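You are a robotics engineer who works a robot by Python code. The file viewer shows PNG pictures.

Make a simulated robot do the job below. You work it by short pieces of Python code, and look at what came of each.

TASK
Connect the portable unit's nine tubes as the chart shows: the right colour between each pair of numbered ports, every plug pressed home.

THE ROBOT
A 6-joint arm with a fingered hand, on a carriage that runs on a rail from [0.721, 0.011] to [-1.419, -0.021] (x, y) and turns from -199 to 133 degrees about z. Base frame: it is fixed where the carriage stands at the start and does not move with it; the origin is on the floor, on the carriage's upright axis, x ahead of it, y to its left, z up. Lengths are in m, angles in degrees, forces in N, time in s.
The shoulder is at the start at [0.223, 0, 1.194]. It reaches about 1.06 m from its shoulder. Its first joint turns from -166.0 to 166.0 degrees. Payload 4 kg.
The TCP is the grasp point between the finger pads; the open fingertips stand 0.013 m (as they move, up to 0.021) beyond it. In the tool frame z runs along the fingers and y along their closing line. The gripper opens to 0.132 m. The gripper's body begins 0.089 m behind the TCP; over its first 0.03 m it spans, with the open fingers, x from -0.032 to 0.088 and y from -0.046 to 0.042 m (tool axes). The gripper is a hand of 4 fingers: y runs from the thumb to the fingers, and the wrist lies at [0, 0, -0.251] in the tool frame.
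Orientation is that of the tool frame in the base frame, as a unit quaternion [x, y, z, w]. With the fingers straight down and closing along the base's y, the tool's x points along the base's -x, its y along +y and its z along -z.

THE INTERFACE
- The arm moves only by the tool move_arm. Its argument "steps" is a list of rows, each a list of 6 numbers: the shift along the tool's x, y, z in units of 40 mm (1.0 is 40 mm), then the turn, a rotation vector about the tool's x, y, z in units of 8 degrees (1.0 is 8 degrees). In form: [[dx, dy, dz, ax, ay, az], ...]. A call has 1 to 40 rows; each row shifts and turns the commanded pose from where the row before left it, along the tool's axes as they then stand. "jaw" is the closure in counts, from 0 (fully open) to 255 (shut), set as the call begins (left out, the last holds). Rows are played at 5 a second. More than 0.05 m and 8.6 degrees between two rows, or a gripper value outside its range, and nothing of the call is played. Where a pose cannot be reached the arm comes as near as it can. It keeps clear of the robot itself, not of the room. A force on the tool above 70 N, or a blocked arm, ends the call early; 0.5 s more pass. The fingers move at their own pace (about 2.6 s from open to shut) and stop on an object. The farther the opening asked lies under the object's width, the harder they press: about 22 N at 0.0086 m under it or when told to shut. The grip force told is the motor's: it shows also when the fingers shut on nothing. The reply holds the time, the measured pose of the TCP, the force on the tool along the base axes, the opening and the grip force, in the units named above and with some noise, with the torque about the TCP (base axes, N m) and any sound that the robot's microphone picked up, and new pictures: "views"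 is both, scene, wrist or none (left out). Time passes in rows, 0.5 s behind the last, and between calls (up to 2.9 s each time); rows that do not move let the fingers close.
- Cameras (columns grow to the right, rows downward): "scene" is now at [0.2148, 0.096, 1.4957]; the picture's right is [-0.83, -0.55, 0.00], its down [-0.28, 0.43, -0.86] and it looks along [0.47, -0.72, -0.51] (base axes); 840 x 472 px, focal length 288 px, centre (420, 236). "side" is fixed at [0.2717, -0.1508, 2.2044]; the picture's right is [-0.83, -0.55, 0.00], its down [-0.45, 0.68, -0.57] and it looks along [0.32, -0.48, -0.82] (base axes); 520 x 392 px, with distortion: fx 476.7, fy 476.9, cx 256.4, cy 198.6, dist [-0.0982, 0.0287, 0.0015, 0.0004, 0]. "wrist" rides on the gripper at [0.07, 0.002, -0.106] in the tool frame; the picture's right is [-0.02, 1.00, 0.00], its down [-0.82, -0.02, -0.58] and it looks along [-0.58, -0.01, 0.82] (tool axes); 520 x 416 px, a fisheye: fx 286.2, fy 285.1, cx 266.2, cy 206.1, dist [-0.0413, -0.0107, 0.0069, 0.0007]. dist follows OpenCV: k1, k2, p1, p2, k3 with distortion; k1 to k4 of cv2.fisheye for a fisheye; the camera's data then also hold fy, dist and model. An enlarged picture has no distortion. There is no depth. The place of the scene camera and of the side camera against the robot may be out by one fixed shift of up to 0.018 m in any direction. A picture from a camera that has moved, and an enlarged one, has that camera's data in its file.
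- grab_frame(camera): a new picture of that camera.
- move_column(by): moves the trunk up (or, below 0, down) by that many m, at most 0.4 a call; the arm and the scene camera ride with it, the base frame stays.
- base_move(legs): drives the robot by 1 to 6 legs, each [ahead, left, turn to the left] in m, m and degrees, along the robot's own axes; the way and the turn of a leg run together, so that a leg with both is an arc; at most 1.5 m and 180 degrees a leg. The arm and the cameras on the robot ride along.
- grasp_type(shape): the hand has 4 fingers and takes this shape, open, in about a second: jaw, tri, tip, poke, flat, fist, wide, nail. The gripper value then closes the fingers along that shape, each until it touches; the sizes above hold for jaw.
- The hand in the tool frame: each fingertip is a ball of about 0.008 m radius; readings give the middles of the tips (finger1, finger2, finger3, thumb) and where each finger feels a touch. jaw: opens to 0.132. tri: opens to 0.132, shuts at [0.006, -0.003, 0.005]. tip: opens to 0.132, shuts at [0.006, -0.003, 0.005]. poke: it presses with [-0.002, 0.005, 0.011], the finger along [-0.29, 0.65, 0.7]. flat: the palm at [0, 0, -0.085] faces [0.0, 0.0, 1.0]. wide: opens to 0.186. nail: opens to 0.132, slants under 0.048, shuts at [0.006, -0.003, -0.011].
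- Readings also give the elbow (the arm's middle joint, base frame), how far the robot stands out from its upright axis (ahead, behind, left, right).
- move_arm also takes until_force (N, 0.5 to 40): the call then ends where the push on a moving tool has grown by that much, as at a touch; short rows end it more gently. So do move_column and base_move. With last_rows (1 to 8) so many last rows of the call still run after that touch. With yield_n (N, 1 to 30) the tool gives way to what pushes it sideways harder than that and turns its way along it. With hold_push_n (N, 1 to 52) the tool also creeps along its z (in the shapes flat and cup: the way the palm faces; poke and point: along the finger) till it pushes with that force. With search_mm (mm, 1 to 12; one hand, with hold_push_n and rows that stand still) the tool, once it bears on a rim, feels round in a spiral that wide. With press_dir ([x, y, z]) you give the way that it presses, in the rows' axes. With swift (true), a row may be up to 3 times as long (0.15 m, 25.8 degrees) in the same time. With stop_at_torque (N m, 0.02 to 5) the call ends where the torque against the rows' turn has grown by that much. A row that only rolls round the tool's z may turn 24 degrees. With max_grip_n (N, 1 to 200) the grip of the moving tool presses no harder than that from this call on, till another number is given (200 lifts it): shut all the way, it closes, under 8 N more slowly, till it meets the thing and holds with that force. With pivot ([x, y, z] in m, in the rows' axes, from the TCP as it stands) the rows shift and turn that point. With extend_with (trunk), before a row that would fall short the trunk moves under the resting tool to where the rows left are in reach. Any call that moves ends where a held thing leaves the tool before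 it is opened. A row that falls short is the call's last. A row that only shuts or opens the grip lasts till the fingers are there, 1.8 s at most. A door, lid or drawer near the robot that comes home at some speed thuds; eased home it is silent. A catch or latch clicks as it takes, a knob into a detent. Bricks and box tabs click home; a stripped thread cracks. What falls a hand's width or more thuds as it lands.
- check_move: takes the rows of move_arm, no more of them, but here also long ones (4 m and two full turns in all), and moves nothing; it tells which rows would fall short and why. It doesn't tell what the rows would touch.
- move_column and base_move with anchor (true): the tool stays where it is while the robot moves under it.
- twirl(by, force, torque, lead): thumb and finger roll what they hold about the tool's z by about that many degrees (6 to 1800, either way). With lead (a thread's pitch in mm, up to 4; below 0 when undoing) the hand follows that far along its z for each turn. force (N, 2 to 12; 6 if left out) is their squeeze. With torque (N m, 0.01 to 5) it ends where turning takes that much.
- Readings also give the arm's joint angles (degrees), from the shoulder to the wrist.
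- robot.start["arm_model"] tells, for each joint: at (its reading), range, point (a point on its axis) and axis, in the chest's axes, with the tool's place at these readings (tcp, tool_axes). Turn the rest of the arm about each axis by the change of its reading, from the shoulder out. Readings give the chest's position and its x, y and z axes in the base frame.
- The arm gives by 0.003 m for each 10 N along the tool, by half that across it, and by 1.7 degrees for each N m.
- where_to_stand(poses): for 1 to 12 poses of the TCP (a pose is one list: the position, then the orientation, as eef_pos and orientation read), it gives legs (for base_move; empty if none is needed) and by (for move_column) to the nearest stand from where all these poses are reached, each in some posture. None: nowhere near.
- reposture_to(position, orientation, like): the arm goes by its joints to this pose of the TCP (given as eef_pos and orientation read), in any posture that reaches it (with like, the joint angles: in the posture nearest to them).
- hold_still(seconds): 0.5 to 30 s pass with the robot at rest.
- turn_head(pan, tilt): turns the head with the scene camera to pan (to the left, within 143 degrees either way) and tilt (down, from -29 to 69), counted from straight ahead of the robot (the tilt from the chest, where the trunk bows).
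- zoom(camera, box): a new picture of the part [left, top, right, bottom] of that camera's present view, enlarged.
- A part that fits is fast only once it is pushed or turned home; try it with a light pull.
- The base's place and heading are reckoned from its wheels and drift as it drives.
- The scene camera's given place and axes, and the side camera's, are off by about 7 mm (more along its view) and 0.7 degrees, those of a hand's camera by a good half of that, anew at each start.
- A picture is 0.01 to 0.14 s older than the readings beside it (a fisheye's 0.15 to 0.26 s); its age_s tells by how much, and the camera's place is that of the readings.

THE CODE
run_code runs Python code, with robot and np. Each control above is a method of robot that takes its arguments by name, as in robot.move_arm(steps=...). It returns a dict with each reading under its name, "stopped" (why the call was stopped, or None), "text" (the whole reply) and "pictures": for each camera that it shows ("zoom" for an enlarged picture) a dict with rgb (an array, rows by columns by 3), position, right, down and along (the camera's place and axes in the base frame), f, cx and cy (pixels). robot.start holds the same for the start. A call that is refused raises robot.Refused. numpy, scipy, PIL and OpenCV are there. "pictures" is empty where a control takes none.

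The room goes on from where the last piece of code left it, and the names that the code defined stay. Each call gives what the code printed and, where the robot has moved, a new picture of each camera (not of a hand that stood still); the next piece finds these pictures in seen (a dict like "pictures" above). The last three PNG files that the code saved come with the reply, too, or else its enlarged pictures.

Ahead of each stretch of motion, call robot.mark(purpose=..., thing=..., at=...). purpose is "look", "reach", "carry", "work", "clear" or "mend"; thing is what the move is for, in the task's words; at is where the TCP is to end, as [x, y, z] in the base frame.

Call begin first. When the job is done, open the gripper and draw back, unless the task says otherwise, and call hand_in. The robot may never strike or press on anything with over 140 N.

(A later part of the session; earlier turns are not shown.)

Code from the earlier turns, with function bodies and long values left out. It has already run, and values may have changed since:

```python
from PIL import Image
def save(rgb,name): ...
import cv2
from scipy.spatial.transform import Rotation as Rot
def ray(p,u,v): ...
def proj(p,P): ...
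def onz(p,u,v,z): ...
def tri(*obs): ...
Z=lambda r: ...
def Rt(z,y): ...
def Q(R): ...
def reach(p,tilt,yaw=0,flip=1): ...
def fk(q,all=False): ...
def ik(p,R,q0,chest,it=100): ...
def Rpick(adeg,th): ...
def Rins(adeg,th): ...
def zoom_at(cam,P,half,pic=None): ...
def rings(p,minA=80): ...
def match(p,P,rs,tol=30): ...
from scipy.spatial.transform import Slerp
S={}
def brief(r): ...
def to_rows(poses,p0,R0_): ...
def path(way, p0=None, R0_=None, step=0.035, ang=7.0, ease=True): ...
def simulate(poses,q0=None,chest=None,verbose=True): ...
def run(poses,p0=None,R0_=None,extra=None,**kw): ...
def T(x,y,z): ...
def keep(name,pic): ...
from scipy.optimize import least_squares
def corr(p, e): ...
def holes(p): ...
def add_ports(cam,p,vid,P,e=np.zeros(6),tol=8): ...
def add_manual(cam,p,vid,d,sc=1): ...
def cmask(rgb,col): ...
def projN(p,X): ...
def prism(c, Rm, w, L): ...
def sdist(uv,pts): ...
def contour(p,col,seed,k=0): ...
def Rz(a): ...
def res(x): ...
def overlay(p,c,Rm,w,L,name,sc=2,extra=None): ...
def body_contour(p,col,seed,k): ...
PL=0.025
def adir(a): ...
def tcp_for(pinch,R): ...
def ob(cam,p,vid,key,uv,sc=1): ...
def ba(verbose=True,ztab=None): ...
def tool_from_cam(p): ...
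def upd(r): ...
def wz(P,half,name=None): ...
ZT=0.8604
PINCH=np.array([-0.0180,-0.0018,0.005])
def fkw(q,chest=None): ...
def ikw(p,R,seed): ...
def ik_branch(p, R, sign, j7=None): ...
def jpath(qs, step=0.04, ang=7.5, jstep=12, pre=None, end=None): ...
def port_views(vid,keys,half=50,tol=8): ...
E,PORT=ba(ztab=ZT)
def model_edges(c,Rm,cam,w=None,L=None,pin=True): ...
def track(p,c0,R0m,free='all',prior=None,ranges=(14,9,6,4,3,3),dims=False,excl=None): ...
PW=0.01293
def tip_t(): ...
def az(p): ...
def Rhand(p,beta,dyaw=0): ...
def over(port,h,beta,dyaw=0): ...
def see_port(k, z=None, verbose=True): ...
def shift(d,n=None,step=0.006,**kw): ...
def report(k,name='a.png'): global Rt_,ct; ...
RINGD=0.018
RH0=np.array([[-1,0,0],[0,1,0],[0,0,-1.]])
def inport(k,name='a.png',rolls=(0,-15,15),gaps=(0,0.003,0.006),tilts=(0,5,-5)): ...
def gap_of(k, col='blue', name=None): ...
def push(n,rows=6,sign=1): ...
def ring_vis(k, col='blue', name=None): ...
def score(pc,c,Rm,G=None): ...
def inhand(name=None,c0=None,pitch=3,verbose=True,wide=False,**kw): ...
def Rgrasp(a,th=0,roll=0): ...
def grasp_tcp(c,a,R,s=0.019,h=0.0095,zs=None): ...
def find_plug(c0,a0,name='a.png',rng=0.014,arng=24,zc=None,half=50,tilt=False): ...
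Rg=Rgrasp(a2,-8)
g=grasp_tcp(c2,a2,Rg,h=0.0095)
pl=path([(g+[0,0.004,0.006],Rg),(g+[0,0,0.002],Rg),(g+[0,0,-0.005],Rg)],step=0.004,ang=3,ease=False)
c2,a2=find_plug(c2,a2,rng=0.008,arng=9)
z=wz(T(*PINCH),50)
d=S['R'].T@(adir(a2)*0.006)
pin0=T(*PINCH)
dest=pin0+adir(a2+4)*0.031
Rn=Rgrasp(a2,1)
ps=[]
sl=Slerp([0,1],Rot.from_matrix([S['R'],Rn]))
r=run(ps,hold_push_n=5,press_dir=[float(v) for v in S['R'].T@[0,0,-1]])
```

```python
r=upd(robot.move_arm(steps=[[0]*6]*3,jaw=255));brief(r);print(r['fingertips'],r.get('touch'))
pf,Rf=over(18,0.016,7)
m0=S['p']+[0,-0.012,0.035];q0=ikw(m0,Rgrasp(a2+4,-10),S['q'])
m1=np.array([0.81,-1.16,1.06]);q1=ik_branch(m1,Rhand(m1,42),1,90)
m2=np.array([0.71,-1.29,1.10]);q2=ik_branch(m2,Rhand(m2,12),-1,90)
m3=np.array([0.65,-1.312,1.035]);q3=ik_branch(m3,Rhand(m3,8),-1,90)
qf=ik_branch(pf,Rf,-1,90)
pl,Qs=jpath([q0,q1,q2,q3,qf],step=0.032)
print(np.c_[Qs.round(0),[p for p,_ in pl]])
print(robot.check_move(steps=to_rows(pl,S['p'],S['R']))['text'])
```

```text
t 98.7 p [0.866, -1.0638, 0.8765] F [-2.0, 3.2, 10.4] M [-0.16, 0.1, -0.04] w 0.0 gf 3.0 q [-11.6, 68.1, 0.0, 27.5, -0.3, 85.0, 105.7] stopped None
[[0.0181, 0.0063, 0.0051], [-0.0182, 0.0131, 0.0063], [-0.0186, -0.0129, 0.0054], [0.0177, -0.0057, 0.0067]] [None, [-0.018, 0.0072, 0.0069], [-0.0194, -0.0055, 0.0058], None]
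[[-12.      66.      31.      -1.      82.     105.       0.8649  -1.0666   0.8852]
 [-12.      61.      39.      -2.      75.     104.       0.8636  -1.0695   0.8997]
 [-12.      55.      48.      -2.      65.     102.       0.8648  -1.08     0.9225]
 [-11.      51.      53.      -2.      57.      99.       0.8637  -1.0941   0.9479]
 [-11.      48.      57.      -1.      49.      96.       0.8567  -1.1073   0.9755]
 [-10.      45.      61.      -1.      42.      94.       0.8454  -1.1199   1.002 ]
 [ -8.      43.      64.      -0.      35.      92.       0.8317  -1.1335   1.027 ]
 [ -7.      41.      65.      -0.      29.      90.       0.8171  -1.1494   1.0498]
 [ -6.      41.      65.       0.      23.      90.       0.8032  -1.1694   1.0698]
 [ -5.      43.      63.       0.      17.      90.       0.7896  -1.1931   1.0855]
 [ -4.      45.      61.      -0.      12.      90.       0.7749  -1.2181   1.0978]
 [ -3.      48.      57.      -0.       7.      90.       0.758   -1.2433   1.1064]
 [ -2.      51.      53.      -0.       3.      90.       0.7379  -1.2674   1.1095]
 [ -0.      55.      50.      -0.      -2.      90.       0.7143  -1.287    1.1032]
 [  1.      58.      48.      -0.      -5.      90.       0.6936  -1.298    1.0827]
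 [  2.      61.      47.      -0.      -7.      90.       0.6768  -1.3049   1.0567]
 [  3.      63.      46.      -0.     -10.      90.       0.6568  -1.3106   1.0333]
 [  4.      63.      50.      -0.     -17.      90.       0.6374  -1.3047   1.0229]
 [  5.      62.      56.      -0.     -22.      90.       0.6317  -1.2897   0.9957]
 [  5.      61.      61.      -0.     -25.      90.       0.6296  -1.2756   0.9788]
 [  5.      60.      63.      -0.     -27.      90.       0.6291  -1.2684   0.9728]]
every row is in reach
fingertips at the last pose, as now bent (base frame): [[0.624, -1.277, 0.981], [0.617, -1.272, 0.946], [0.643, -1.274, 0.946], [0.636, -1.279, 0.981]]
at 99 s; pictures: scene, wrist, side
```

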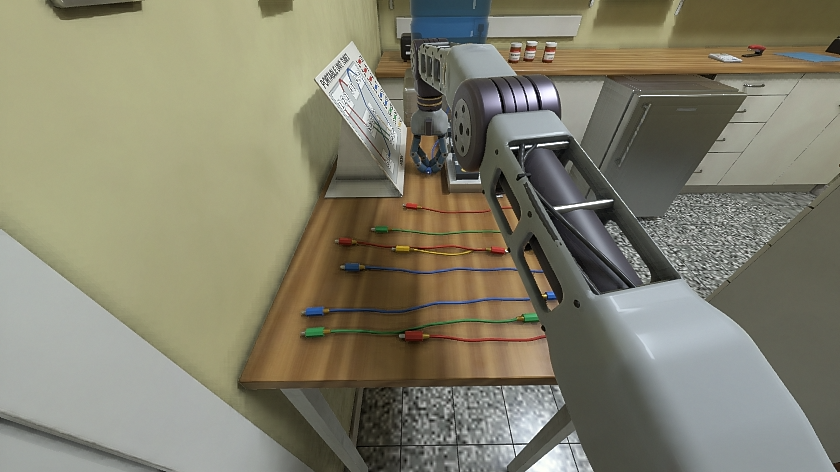

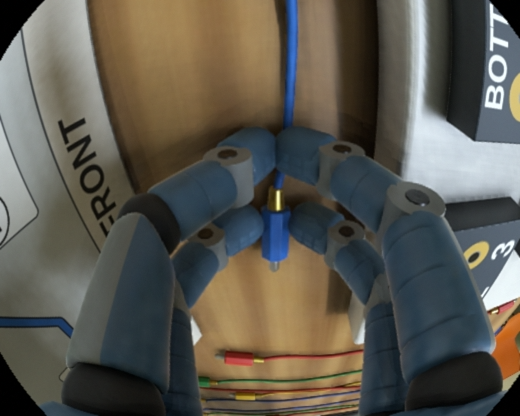

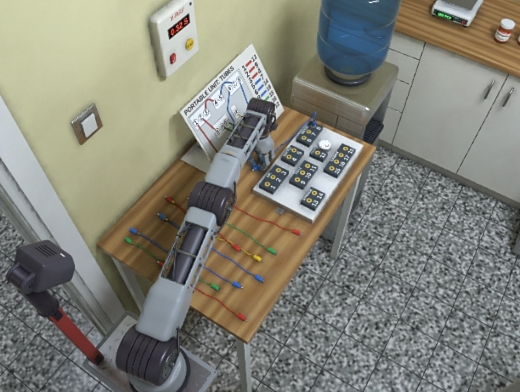

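```python
robot.mark(purpose='carry',thing='loose plug of the blue tube, to port 18',at=list(pf))
r=run([(S['p'],S['R'])]*2+pl);print(r['fingertips'],r.get('touch'))
ct,Rt_=inhand('a.png',pitch=-6)
P18=see_port(18);print((T(*tip_t())-P18)*1000,S['R']@Rt_[:,0])
h=zoom_at('side',[0.70,-1.22,0.93],50);Image.fromarray(h['rgb']).resize((1040,784),Image.LANCZOS).save('b.png')
h=zoom_at('scene',[0.66,-1.1,0.95],45);hS=h;save(h['rgb'],'c.png')
```

```text
t 104.0 p [0.6301, -1.2706, 0.9665] F [-0.4, 0.2, 0.5] M [0.02, 0.0, -0.05] w 0.0 gf 22.0 q [4.9, 61.0, 0.0, 62.8, -1.5, -26.5, 91.5] stopped None
  miss mm [ 1.8 -2.  -7.2] deg [ 0.41 -0.31  0.42]
[[0.0183, 0.0049, 0.0049], [-0.018, 0.0098, 0.0052], [-0.0177, -0.0102, 0.0034], [0.0186, -0.0041, 0.0059]] [None, [-0.0195, 0.0055, 0.0071], [-0.0187, -0.0047, 0.0063], None]
in hand: centre [-0.0251 -0.0019  0.008 ] pitch -10.9 side 0.7 roll 21.5 tip [-0.0471 -0.0016  0.0038] score 392 med 0.21
port 18 [ 0.6359 -1.2646  0.9085] off mm [4.9 2.2 0. ] ring d 18.09 n 89
[-2.9384 -3.4556  9.8066] [ 0.0119  0.3141 -0.9493]
at 104 s; pictures: scene, wrist, side, a.png, b.png, c.png
```

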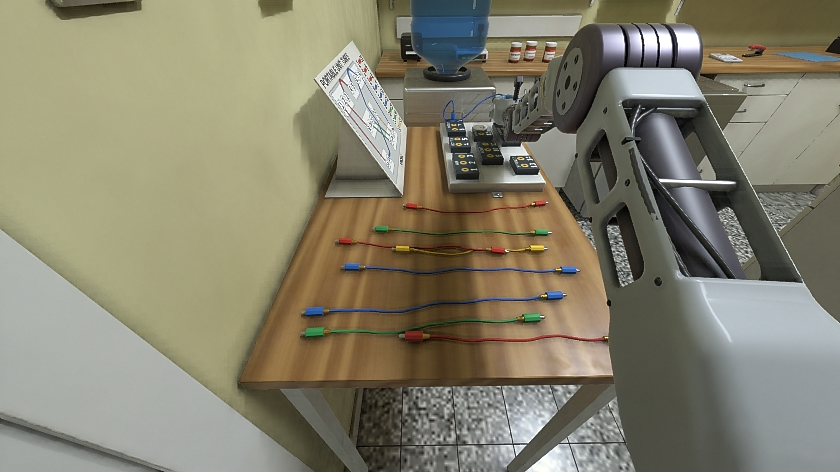

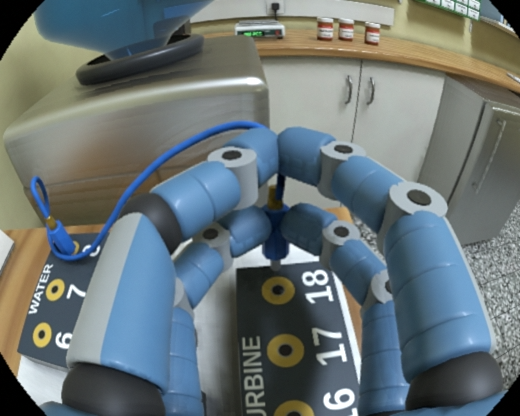

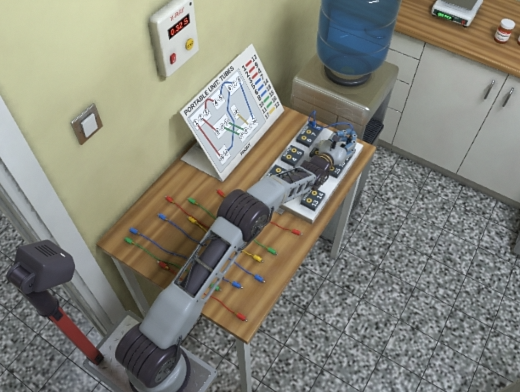

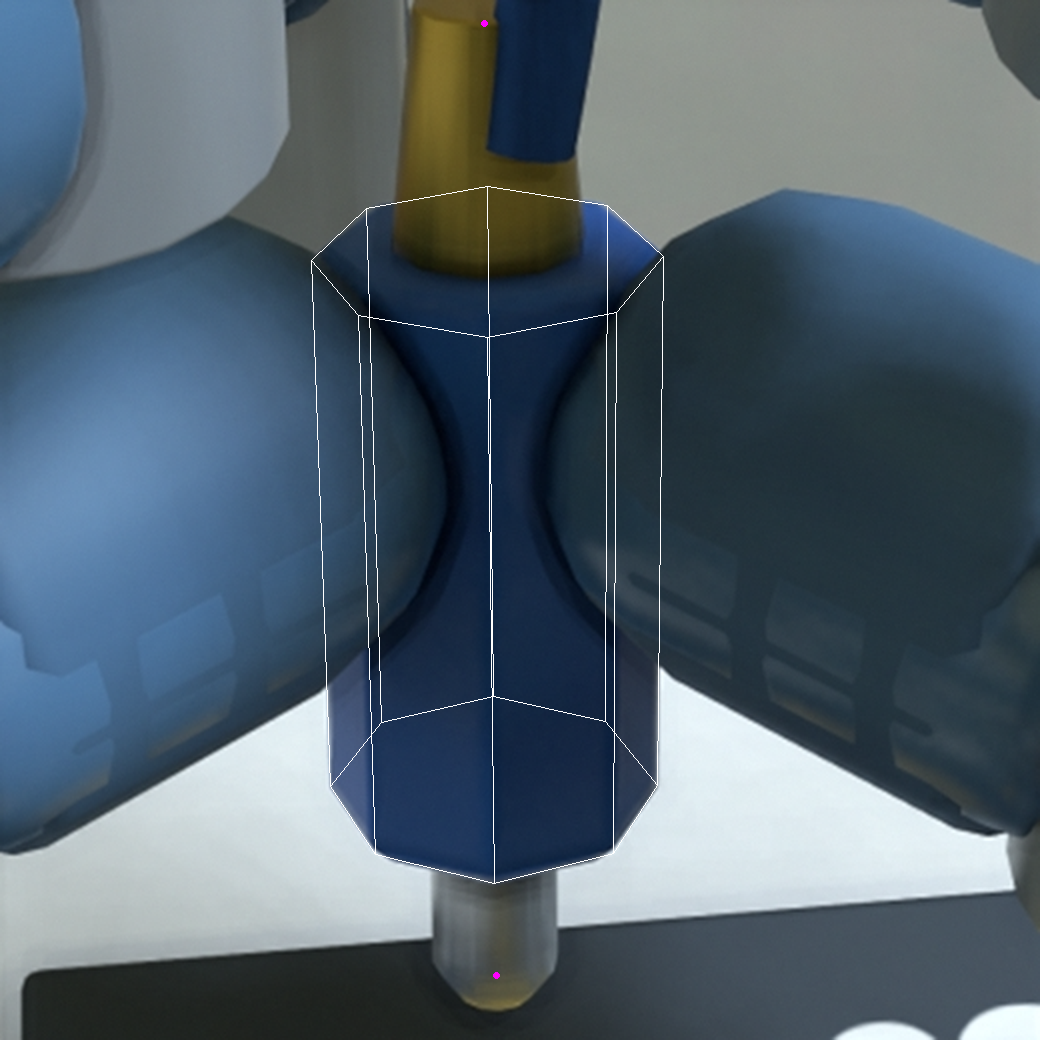

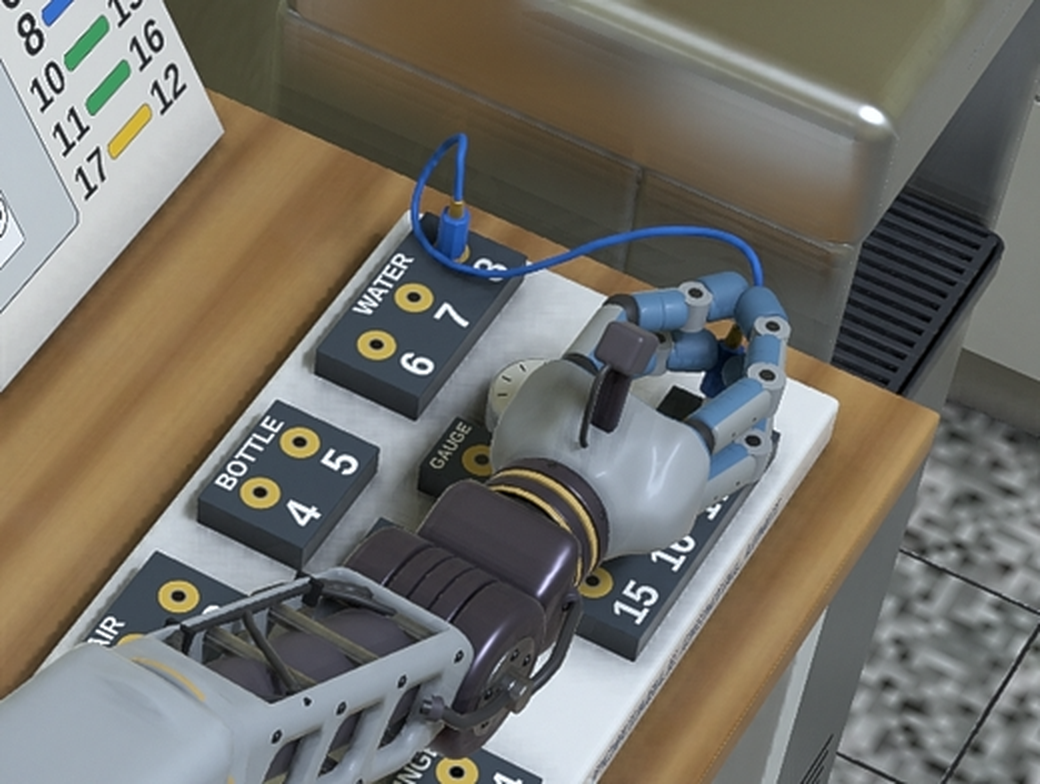

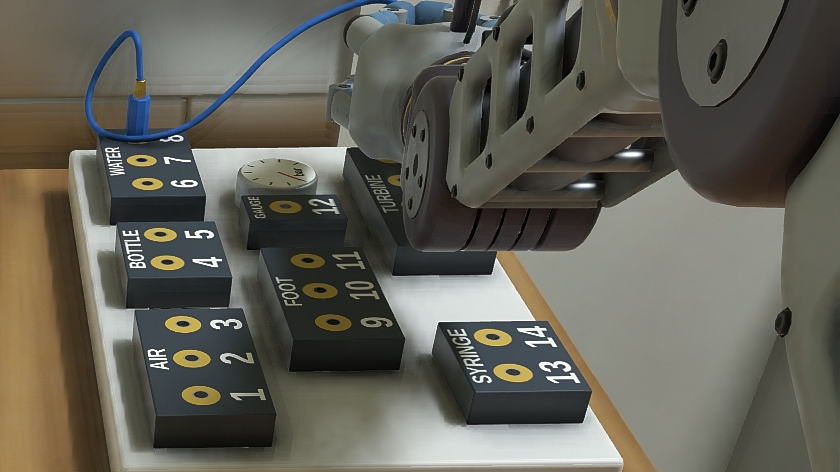

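```python
def cmd_pose():
    c=robot.check_move(steps=[[0]*6]);tips=np.array(c['fingertips at the last pose, as now bent (base frame)'])
    m=np.mean(S['r']['fingertips'],axis=0)
    return tips.mean(0)-S['R']@m
print(cmd_pose(),S['p'],S['pe'])
z=wz(PORT[18],43);save(z['rgb'],'a.png');hsv=cv2.cvtColor(z['rgb'],cv2.COLOR_RGB2HSV);u,v=projN(corr(z,E['wrist']),[PORT[18]+[0.006,0,0]])[0].astype(int);print(u,v,hsv[v,u],hsv[v+60,u+50])
hc=corr(hS,E['scene']);W=T(0,0,-0.2514);o,d=ray(hc,480,251);print('wrist',W,'housing radius',np.linalg.norm(np.cross(W-o,[1,0,0]))*0+abs(np.cross(d,[1,0,0])@(W-o))/np.linalg.norm(np.cross(d,[1,0,0])))
for uv in [(405,180),(600,215)]:
    o,d=ray(hc,*uv);print(o+d*(W[1]-o[1])/d[1])
```

```text
[ 0.6302 -1.2694  0.9638] [ 0.6309 -1.2703  0.9656] [ 0.6301 -1.2706  0.9665]
194 246 [ 24 172  89] [80 45 17]
wrist [ 0.6468 -1.0215  0.9981] housing radius 0.035191787596960525
[ 0.6886 -1.0215  0.9935]
[ 0.5952 -1.0215  0.9769]
at 104 s; pictures: scene, wrist, side, a.png
```

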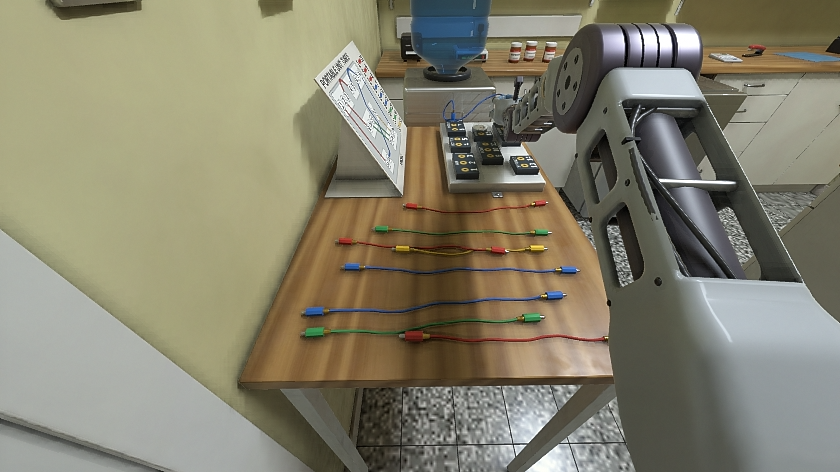

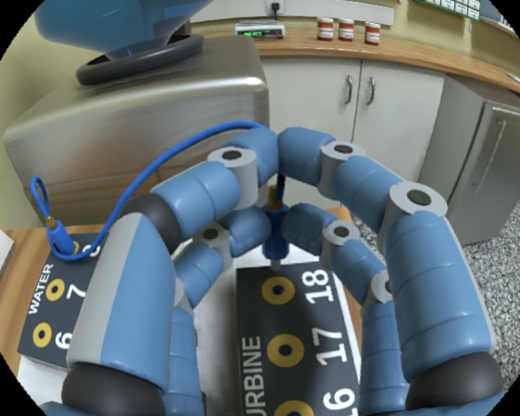

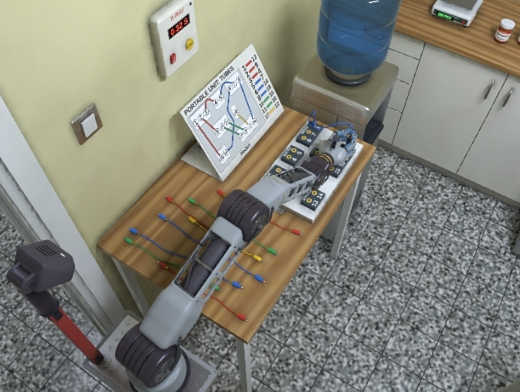

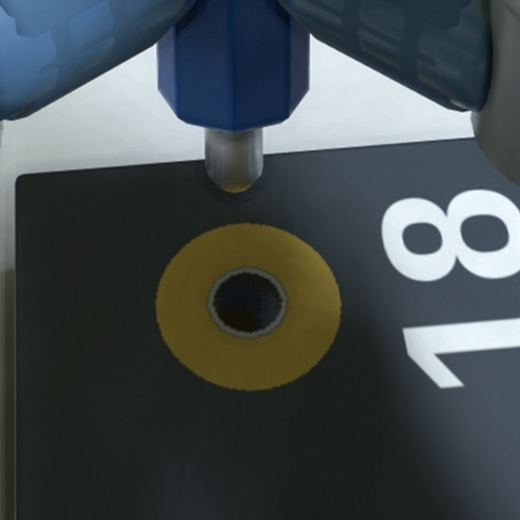

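```python
def see_port(k,z=None,verbose=True,rng=0.009,freez=False):
    z=z or wz(PORT[k],50);pc=corr(z,E['wrist'])
    im=np.asarray(z['rgb']).astype(np.uint8);hsv=cv2.cvtColor(im,cv2.COLOR_RGB2HSV)
    m=((hsv[...,0]>=17)&(hsv[...,0]<=32)&(hsv[...,1]>90)&(hsv[...,2]>45)).astype(np.uint8)
    cs,_=cv2.findContours(m,cv2.RETR_LIST,cv2.CHAIN_APPROX_NONE)
    pts=np.vstack([c[:,0,:] for c in cs if len(c)>30]).astype(float)+0.5
    d=((pts[:,0]-pc['cx'])/pc['f'])[:,None]*pc['right']+((pts[:,1]-pc['cy'])/pc['f'])[:,None]*pc['down']+pc['along']
    X=(pc['position']+d*((PORT[k][2]-pc['position'][2])/d[:,2])[:,None])[:,:2]
    X=X[np.linalg.norm(X-PORT[k][:2],axis=1)<0.011+rng]
    g=np.arange(-rng,rng+1e-6,0.0003);best=max(((np.abs(np.linalg.norm(X-PORT[k][:2]-[a,b],axis=1)-RINGD/2)<0.0004).sum(),a,b) for a in g for b in g)
    x=np.r_[PORT[k][:2]+best[1:],RINGD/2]
    for tol in (0.0006,0.0003):
        Xi=X[np.abs(np.linalg.norm(X-x[:2],axis=1)-x[2])<tol]
        x=least_squares(lambda x:np.r_[np.linalg.norm(Xi-x[:2],axis=1)-x[2],3*(x[2]-RINGD/2)],x,x_scale=1e-3).x
    P=np.r_[x[:2],PORT[k][2]]
    Pz=pc['position']+(P-pc['position'])*RINGD/2/x[2]
    if verbose:print('port',k,P,'off mm',((P-PORT[k])*1000).round(1),'ring d',round(x[2]*2000,2),'n',len(Xi),'by size',((Pz-PORT[k])*1000).round(1))
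    return Pz if freez else P
for k in (18,17,16,7,6):see_port(k)
print(S['wpic']['position'],S['p'],S['pe'],np.degrees(Rot.from_matrix(S['R']@S['Re'].T).as_rotvec()))
g_=robot.grab_frame(camera='wrist')['pictures']['wrist'];print(g_['position'],g_['age_s'])
```

```text
port 18 [ 0.6322 -1.2602  0.9085] off mm [1.2 6.6 0. ] ring d 17.69 n 425 by size [ 1.1  5.2 -2.4]
port 17 [ 0.6315 -1.2252  0.9085] off mm [1.2 5.6 0. ] ring d 17.79 n 454 by size [ 1.1  5.2 -1.6]
port 16 [ 0.631  -1.19    0.9085] off mm [1.4 4.8 0. ] ring d 17.77 n 415 by size [ 1.3  4.7 -1.7]
port 7 [ 0.7795 -1.257   0.9085] off mm [-3.9  6.   0. ] ring d 17.34 n 193 by size [ 1.3  3.2 -5.1]
port 6 [ 0.7794 -1.2222  0.9085] off mm [-3.4  4.9  0. ] ring d 17.32 n 134 by size [ 2.   3.4 -5.3]
[ 0.6347 -1.1743  1.0487] [ 0.6309 -1.2703  0.9656] [ 0.6301 -1.2706  0.9665] [ 0.1405 -0.001  -0.1543]
[ 0.6347 -1.1743  1.0487] 0.245
at 104 s; pictures: 390_zoom.png, 391_zoom.png, 392_zoom.png
```

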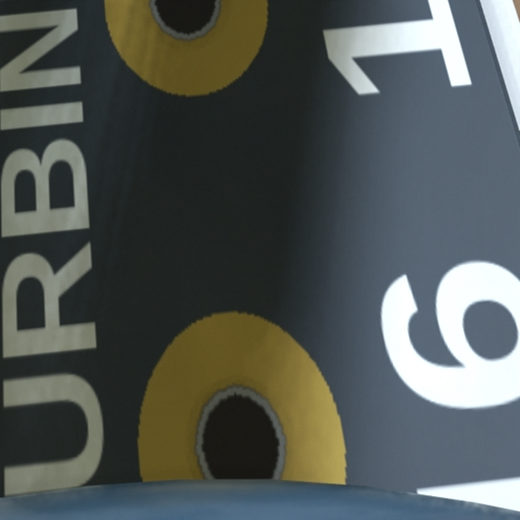

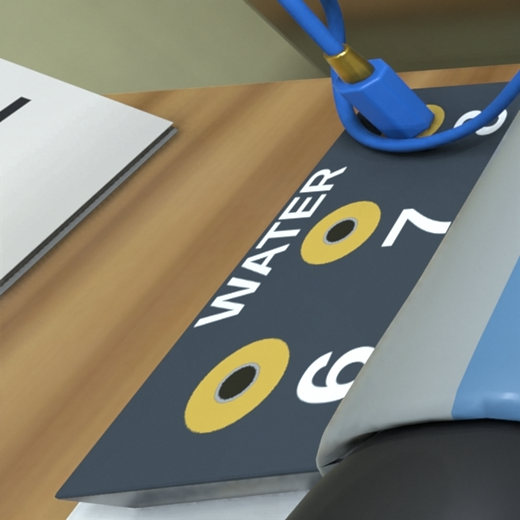

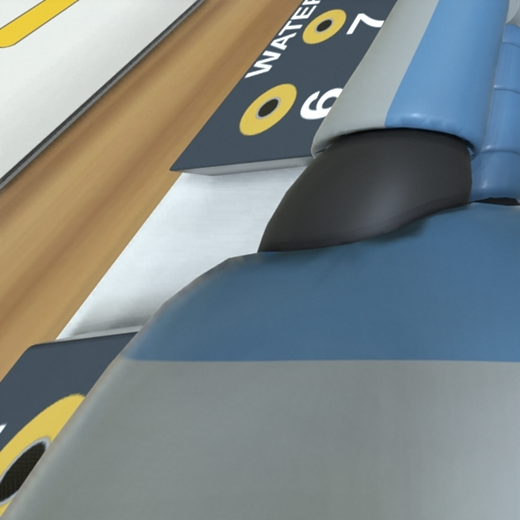

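```python
r=upd(robot.hold_still(seconds=0.5));brief(r)
P18=see_port(18);see_port(17)
ct,Rt_=inhand('a.png',pitch=-10,c0=(-0.025,-0.002,0.009),wide=True)
print((T(*tip_t())-P18)*1000,S['R']@Rt_[:,0],S['p'])
```

```text
t 104.6 p [0.6302, -1.2708, 0.9666] F [0.1, 0.2, 0.6] M [0.02, 0.0, -0.01] w 0.0 gf 21.9 q [4.9, 61.0, 0.0, 62.7, -1.4, -26.4, 91.5] stopped None
port 18 [ 0.6331 -1.265   0.9085] off mm [2.1 1.8 0. ] ring d 18.0 n 412 by size [2.1 1.8 0. ]
port 17 [ 0.6324 -1.2294  0.9085] off mm [2.1 1.5 0. ] ring d 18.04 n 444 by size [2.1 1.6 0.3]
in hand: centre [-0.0257 -0.0019  0.0089] pitch -12.7 side 1.0 roll 21.3 tip [-0.0476 -0.0015  0.0039] score 377 med 0.21
[-0.3027 -3.3141  9.4314] [ 0.0099  0.3459 -0.9382] [ 0.6309 -1.2705  0.9657]
at 105 s; pictures: scene, wrist, side, a.png
```

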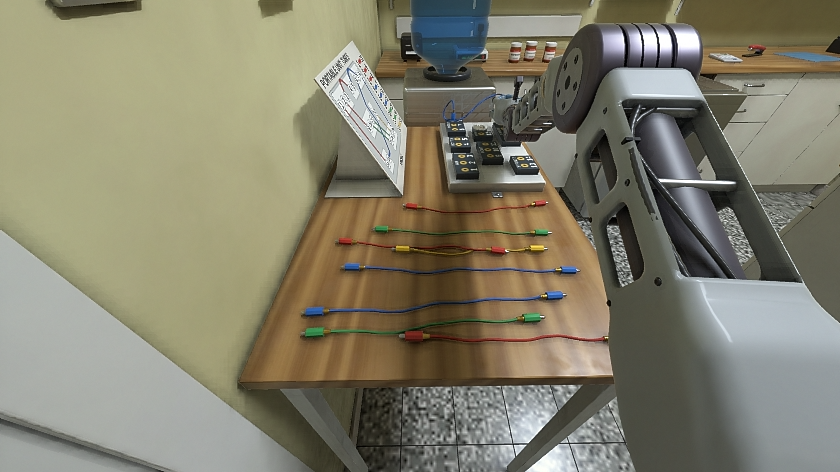

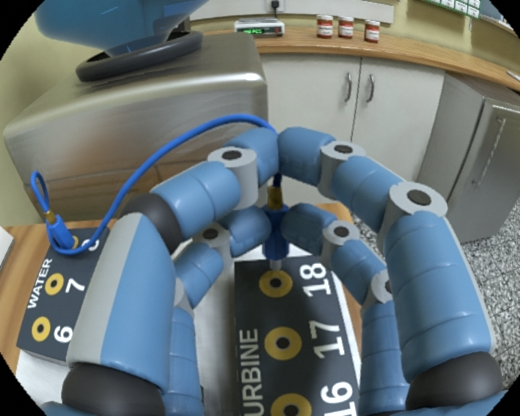

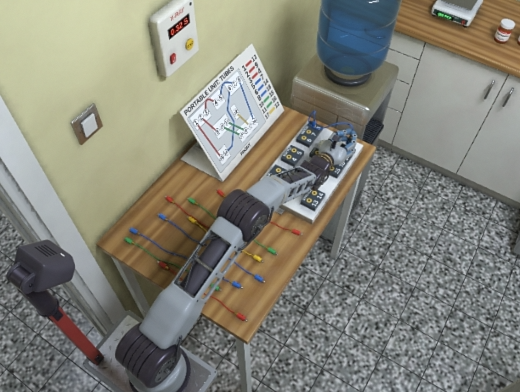

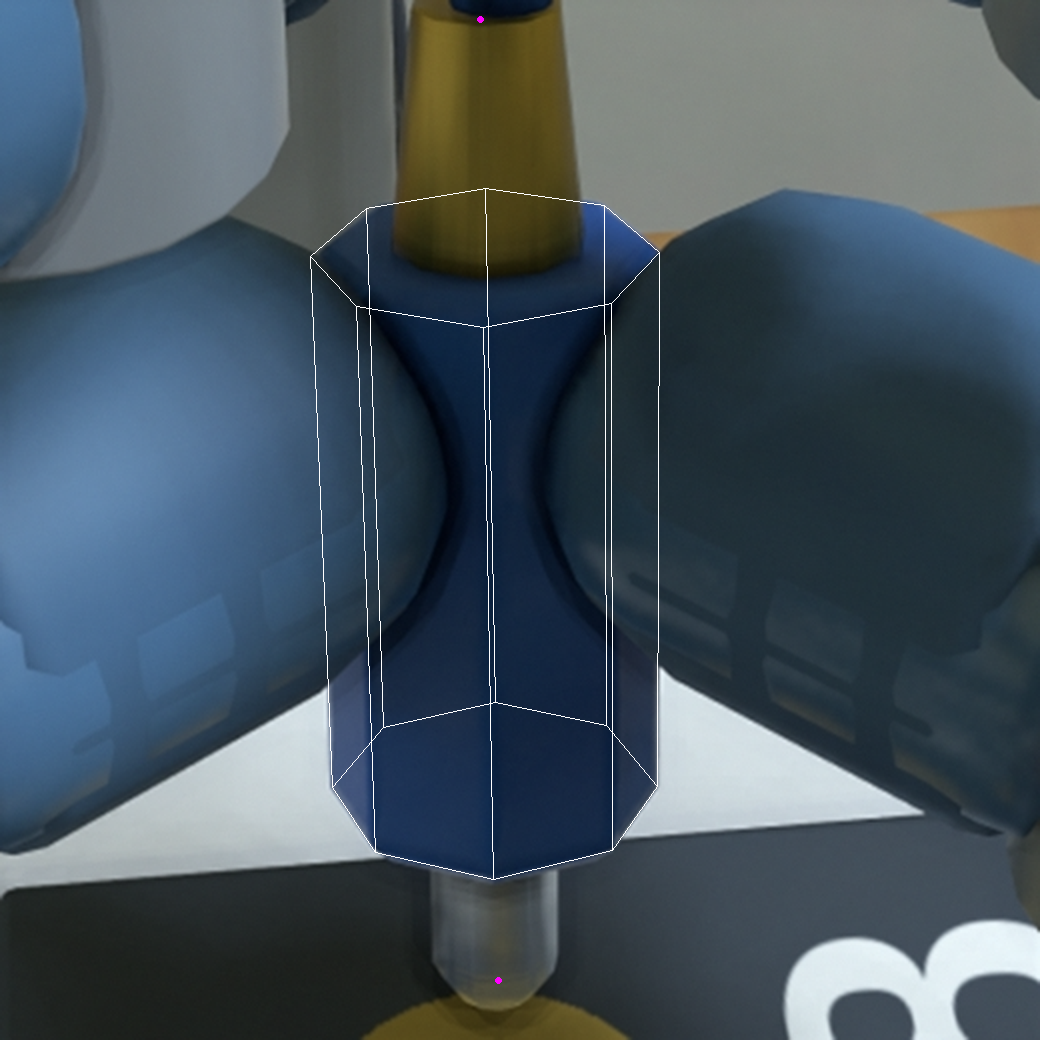

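```python
STILL=[[0]*6]
def place_tip(target,R,step=0.005,ang=4,still=1,**kw):
    # move so that the pin's tip goes straight to target while the hand turns to R
    t=tip_t();t0=T(*t);sl=Slerp([0,1],Rot.from_matrix([S['R'],R]))
    n=max(1,int(np.ceil(max(np.linalg.norm(target-t0)/step,np.degrees(Rot.from_matrix(S['R'].T@R).magnitude())/ang))))
    ps=[(t0+(target-t0)*u-sl(u).as_matrix()@t,sl(u).as_matrix()) for u in np.arange(1,n+1)/n]
    return run(ps,extra=STILL*still,**kw)
def pitched(R,d):return R@Rot.from_euler('y',-d,degrees=True).as_matrix()   # d>0: nose down
def beta():return np.degrees(np.arcsin(-S['R'][2,2]))
print(beta())
ct=np.array([-0.0254,-0.0019,0.0085]);Rt_=RH0@Rot.from_euler('y',-11.5,degrees=True).as_matrix()@Rot.from_euler('z',-0.8,degrees=True).as_matrix();print(Rt_[:,0],tip_t())
r=place_tip(P18+[0,-0.0005,0.002],pitched(S['R'],1.0-beta()),still=2)
P18=see_port(18);print((T(*tip_t())-P18)*1000,S['R']@Rt_[:,0],beta())
z=wz(P18+[0,0,0.01],48);Image.fromarray(z['rgb']).resize((1040,1040),Image.LANCZOS).save('a.png')
h=zoom_at('scene',[0.66,-1.1,0.93],39);save(h['rgb'],'b.png')
```

```text
7.491226671388275
[-0.9798 -0.014  -0.1993] [-0.0474 -0.0022  0.004 ]
t 105.4 p [0.6308, -1.2603, 0.9581] F [0.3, -0.5, -0.5] M [0.0, -0.01, -0.01] w 0.0 gf 21.5 q [5.0, 62.6, 0.0, 66.0, -1.1, -37.8, 91.0] stopped None
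  miss mm [-1.1  1.9 -0.4] deg [-0.17  0.15  0.06]
port 18 [ 0.6319 -1.2639  0.9085] off mm [0.9 2.9 0. ] ring d 18.04 n 353 by size [0.9 3.2 0.3]
[0.1169 0.0543 1.5647] [ 0.0301  0.2118 -0.9768] 0.8174352977670313
at 105 s; pictures: scene, wrist, side, a.png, b.png
```

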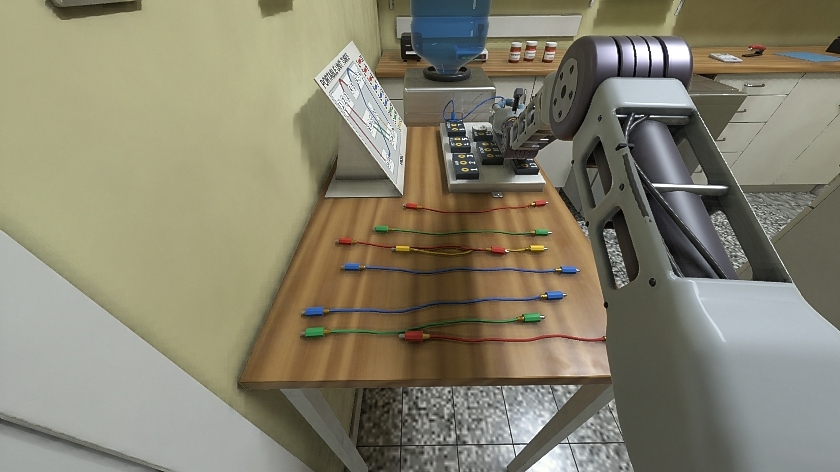

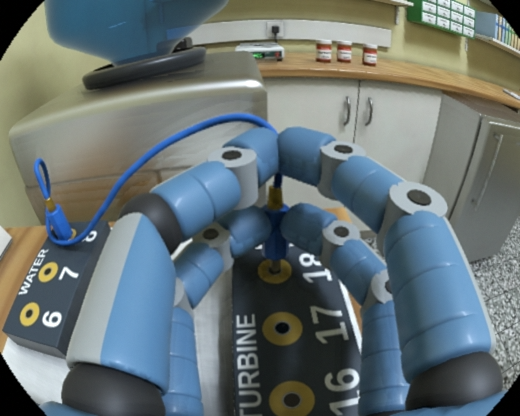

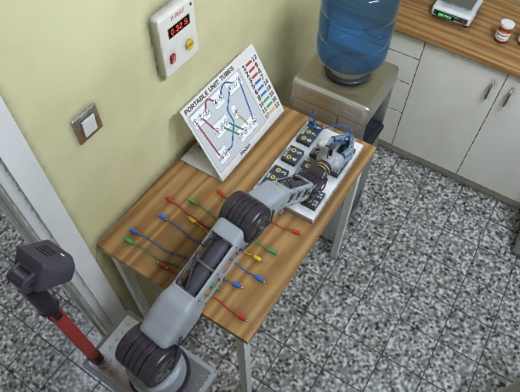

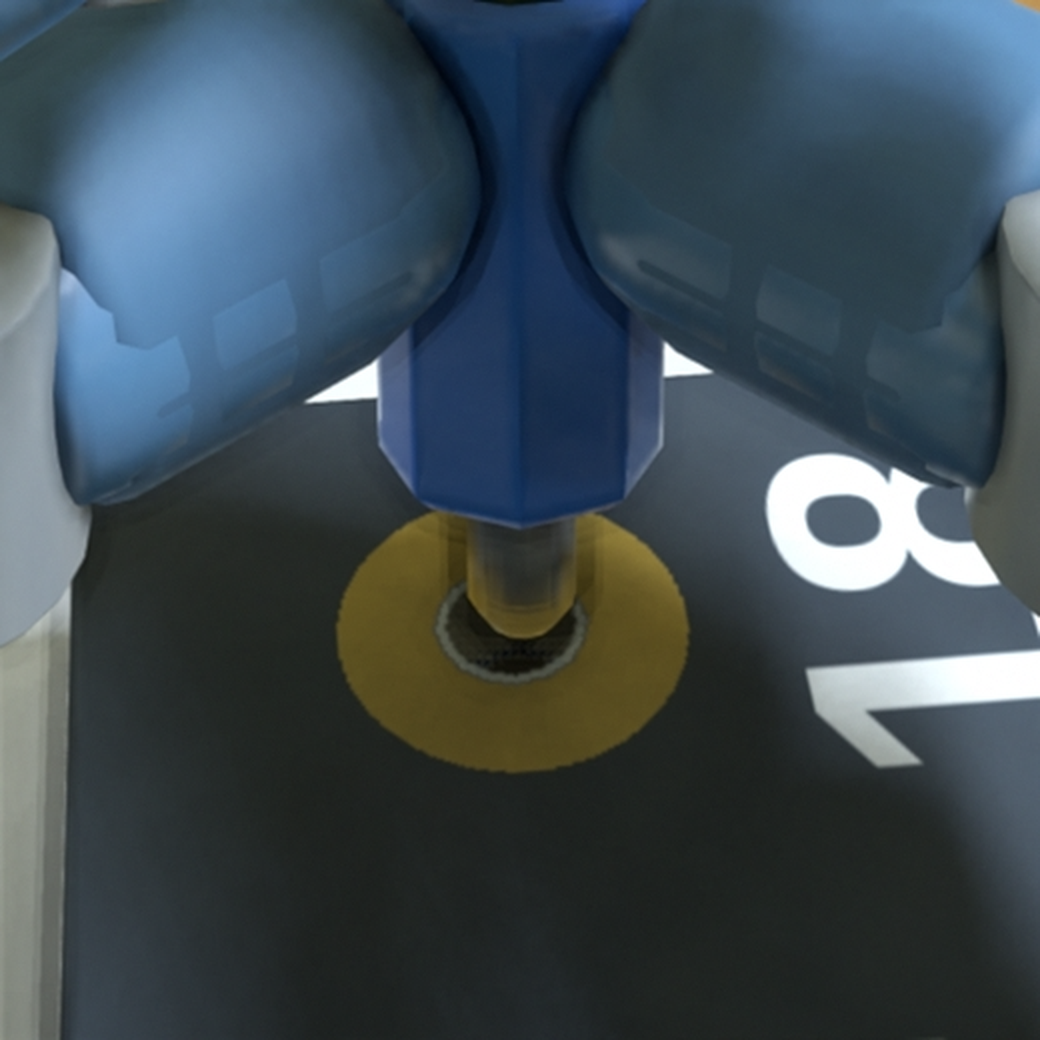

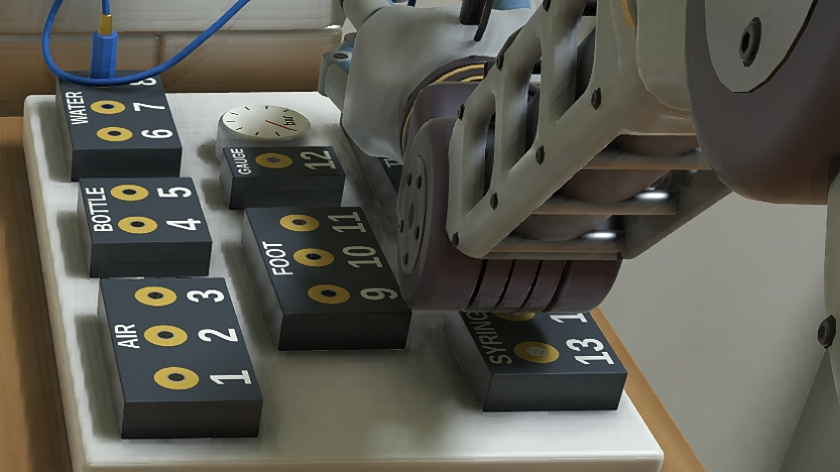

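```python
robot.mark(purpose='work',thing='press the blue plug into port 18',at=list(S['p']+[0,0.005,-0.012]))
r=shift([0.0003,0.0005,-0.011],step=0.002,until_force=4);print(r['fingertips'],r.get('touch'))
P18=see_port(18);print((T(*tip_t())-P18)*1000)
z=wz(P18+[0,0,0.014],48);overlay(corr(z,E['wrist']),T(*ct),S['R']@Rt_,PW,PL,'a.png')
```

```text
t 107.0 p [0.6305, -1.2618, 0.9531] F [0.2, 0.1, 2.0] M [-0.01, -0.02, -0.03] w 0.0 gf 22.2 q [5.0, 63.1, 0.0, 65.9, -1.1, -38.5, 91.0] stopped stopped in row 5: the force on the tool changed by as much as was asked; the commanded pose now lies on the row's line, as far along as the tool got
  moved mm [-0.  -0.7 -5.6] asked [  0.3   0.5 -11. ]
[[0.0183, 0.0049, 0.0049], [-0.0178, 0.0094, 0.0046], [-0.0177, -0.0102, 0.0034], [0.0186, -0.0041, 0.0059]] [None, [-0.0194, 0.0047, 0.0066], [-0.0186, -0.0055, 0.0054], None]
port 18 [ 0.632  -1.2645  0.9085] off mm [1.  2.3 0. ] ring d 17.88 n 319 by size [ 0.9  1.6 -0.7]
[ 0.0668 -0.1198 -4.0263]
at 107 s; pictures: scene, wrist, side, a.png
```

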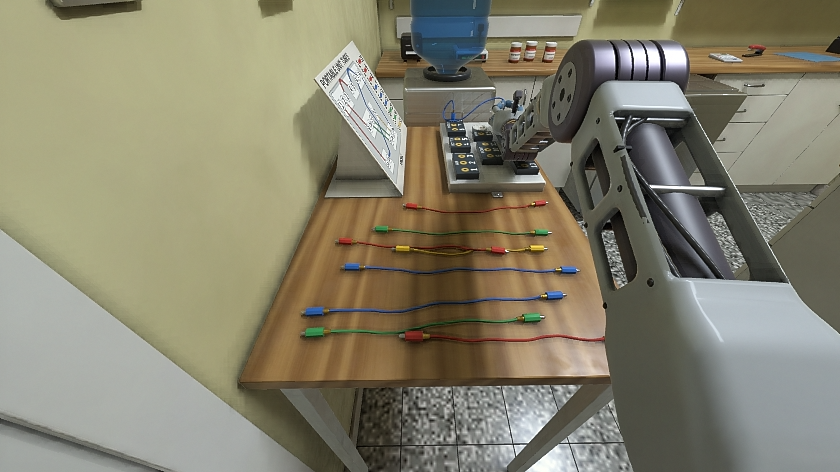

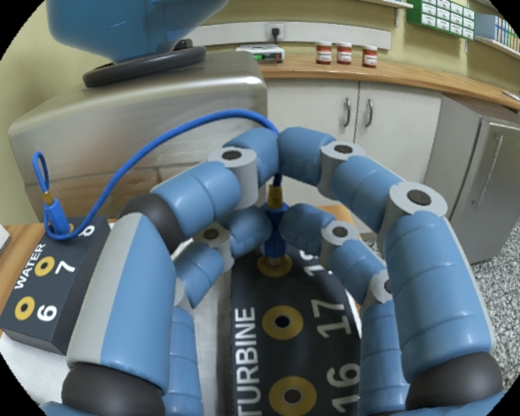

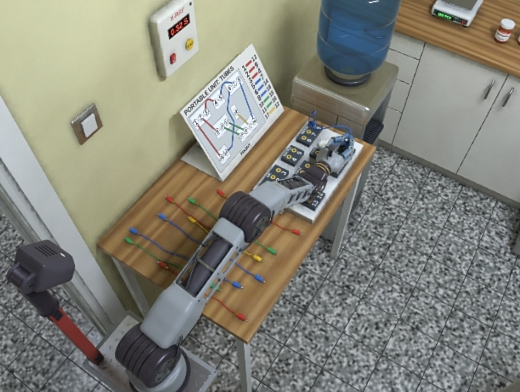

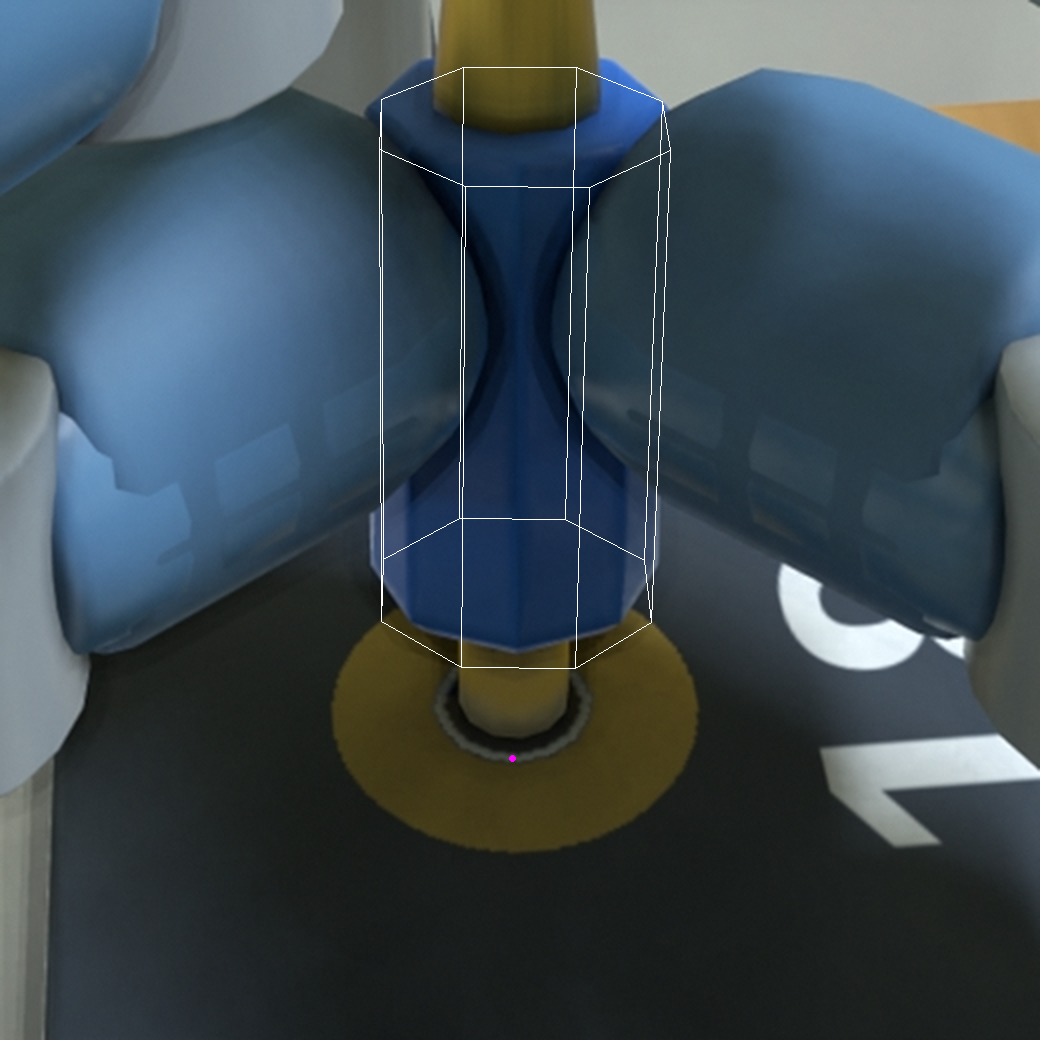

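```python
ct=np.array([-0.0248,-0.0019,0.009])
ZB=0.9085
aL=94;Rl=Rgrasp(aL,-11.5);cL=np.array([0.776,-1.043,ZB+0.0065]);gl=cL-Rl@ct
print(gl,ik_branch(gl,Rl,1,90),ik_branch(grasp_tcp(cL,aL,Rgrasp(aL,1),zs=ZB),Rgrasp(aL,1),1,90))
robot.mark(purpose='mend',thing='lay the blue plug on the AIR block to grip it squarely',at=list(gl))
m0=S['p']+[0,0,0.025];q0=ikw(m0,S['R'],S['q'])
m1=np.array([0.66,-1.22,1.02]);q1=ik_branch(m1,Rhand(m1,14),-1,90)
m2=np.array([0.74,-1.12,1.0]);q2=ik_branch(m2,Rhand(m2,50),1,90)
qf=ik_branch(gl+[0,0,0.012],Rl,1,90)
pl,Qs=jpath([q0,q1,q2,qf],step=0.03)
print(np.c_[Qs.round(0),[p for p,_ in pl]])
r=run(pl,extra=STILL);print(r['fingertips'],r.get('touch'))
z=wz(T(*PINCH),60);save(z['rgb'],'a.png')
h=zoom_at('side',[0.76,-1.18,0.93],50);Image.fromarray(h['rgb']).resize((1040,784),Image.LANCZOS).save('b.png')
```

```text
[ 0.7757 -1.0656  0.9288] [-5.0366 49.6522 57.504  -0.3809 61.3457 91.8609] [-4.9195 64.2236 28.5272  0.0366 88.2452 91.593 ]
[[  5.      62.      66.      -1.     -38.      91.       0.6291  -1.2612   0.9609]
 [  5.      60.      67.      -1.     -36.      91.       0.6292  -1.2599   0.9817]
 [  4.      55.      71.      -1.     -30.      91.       0.6389  -1.2448   1.0044]
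 [  3.      49.      75.      -0.     -22.      90.       0.655   -1.2232   1.0168]
 [  2.      45.      75.      -0.     -11.      90.       0.6759  -1.2085   1.029 ]
 [  1.      43.      75.       0.      -1.      90.       0.6956  -1.1905   1.0319]
 [ -0.      41.      75.       0.       9.      90.       0.7129  -1.1696   1.0276]
 [ -1.      40.      75.       0.      17.      90.       0.7273  -1.1466   1.0173]
 [ -2.      39.      74.       0.      25.      90.       0.7383  -1.1233   1.0025]
 [ -3.      40.      73.      -0.      33.      90.       0.7478  -1.1014   0.9861]
 [ -4.      42.      69.      -0.      43.      90.       0.7579  -1.0857   0.9725]
 [ -4.      45.      63.      -0.      53.      91.       0.7676  -1.0753   0.9587]
 [ -5.      48.      58.      -0.      60.      92.       0.7735  -1.0687   0.9467]
 [ -5.      49.      56.      -0.      63.      92.       0.7757  -1.0655   0.9408]]
t 110.4 p [0.7748, -1.0652, 0.9429] F [-0.1, -0.3, 0.1] M [0.01, 0.02, -0.01] w 0.0 gf 8.0 q [-5.0, 49.4, 0.0, 55.9, -0.4, 63.4, 92.1] stopped None
  miss mm [-1.9  0.6  4. ] deg [ 0.31  0.01 -0.26]
[[0.0187, 0.006, 0.0053], [-0.0191, 0.0098, 0.0051], [-0.018, -0.0097, 0.0052], [0.0178, -0.0032, 0.0065]] [None, [-0.0194, 0.0048, 0.0078], [-0.019, -0.005, 0.0077], None]
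at 111 s; pictures: scene, wrist, side, a.png, b.png
```

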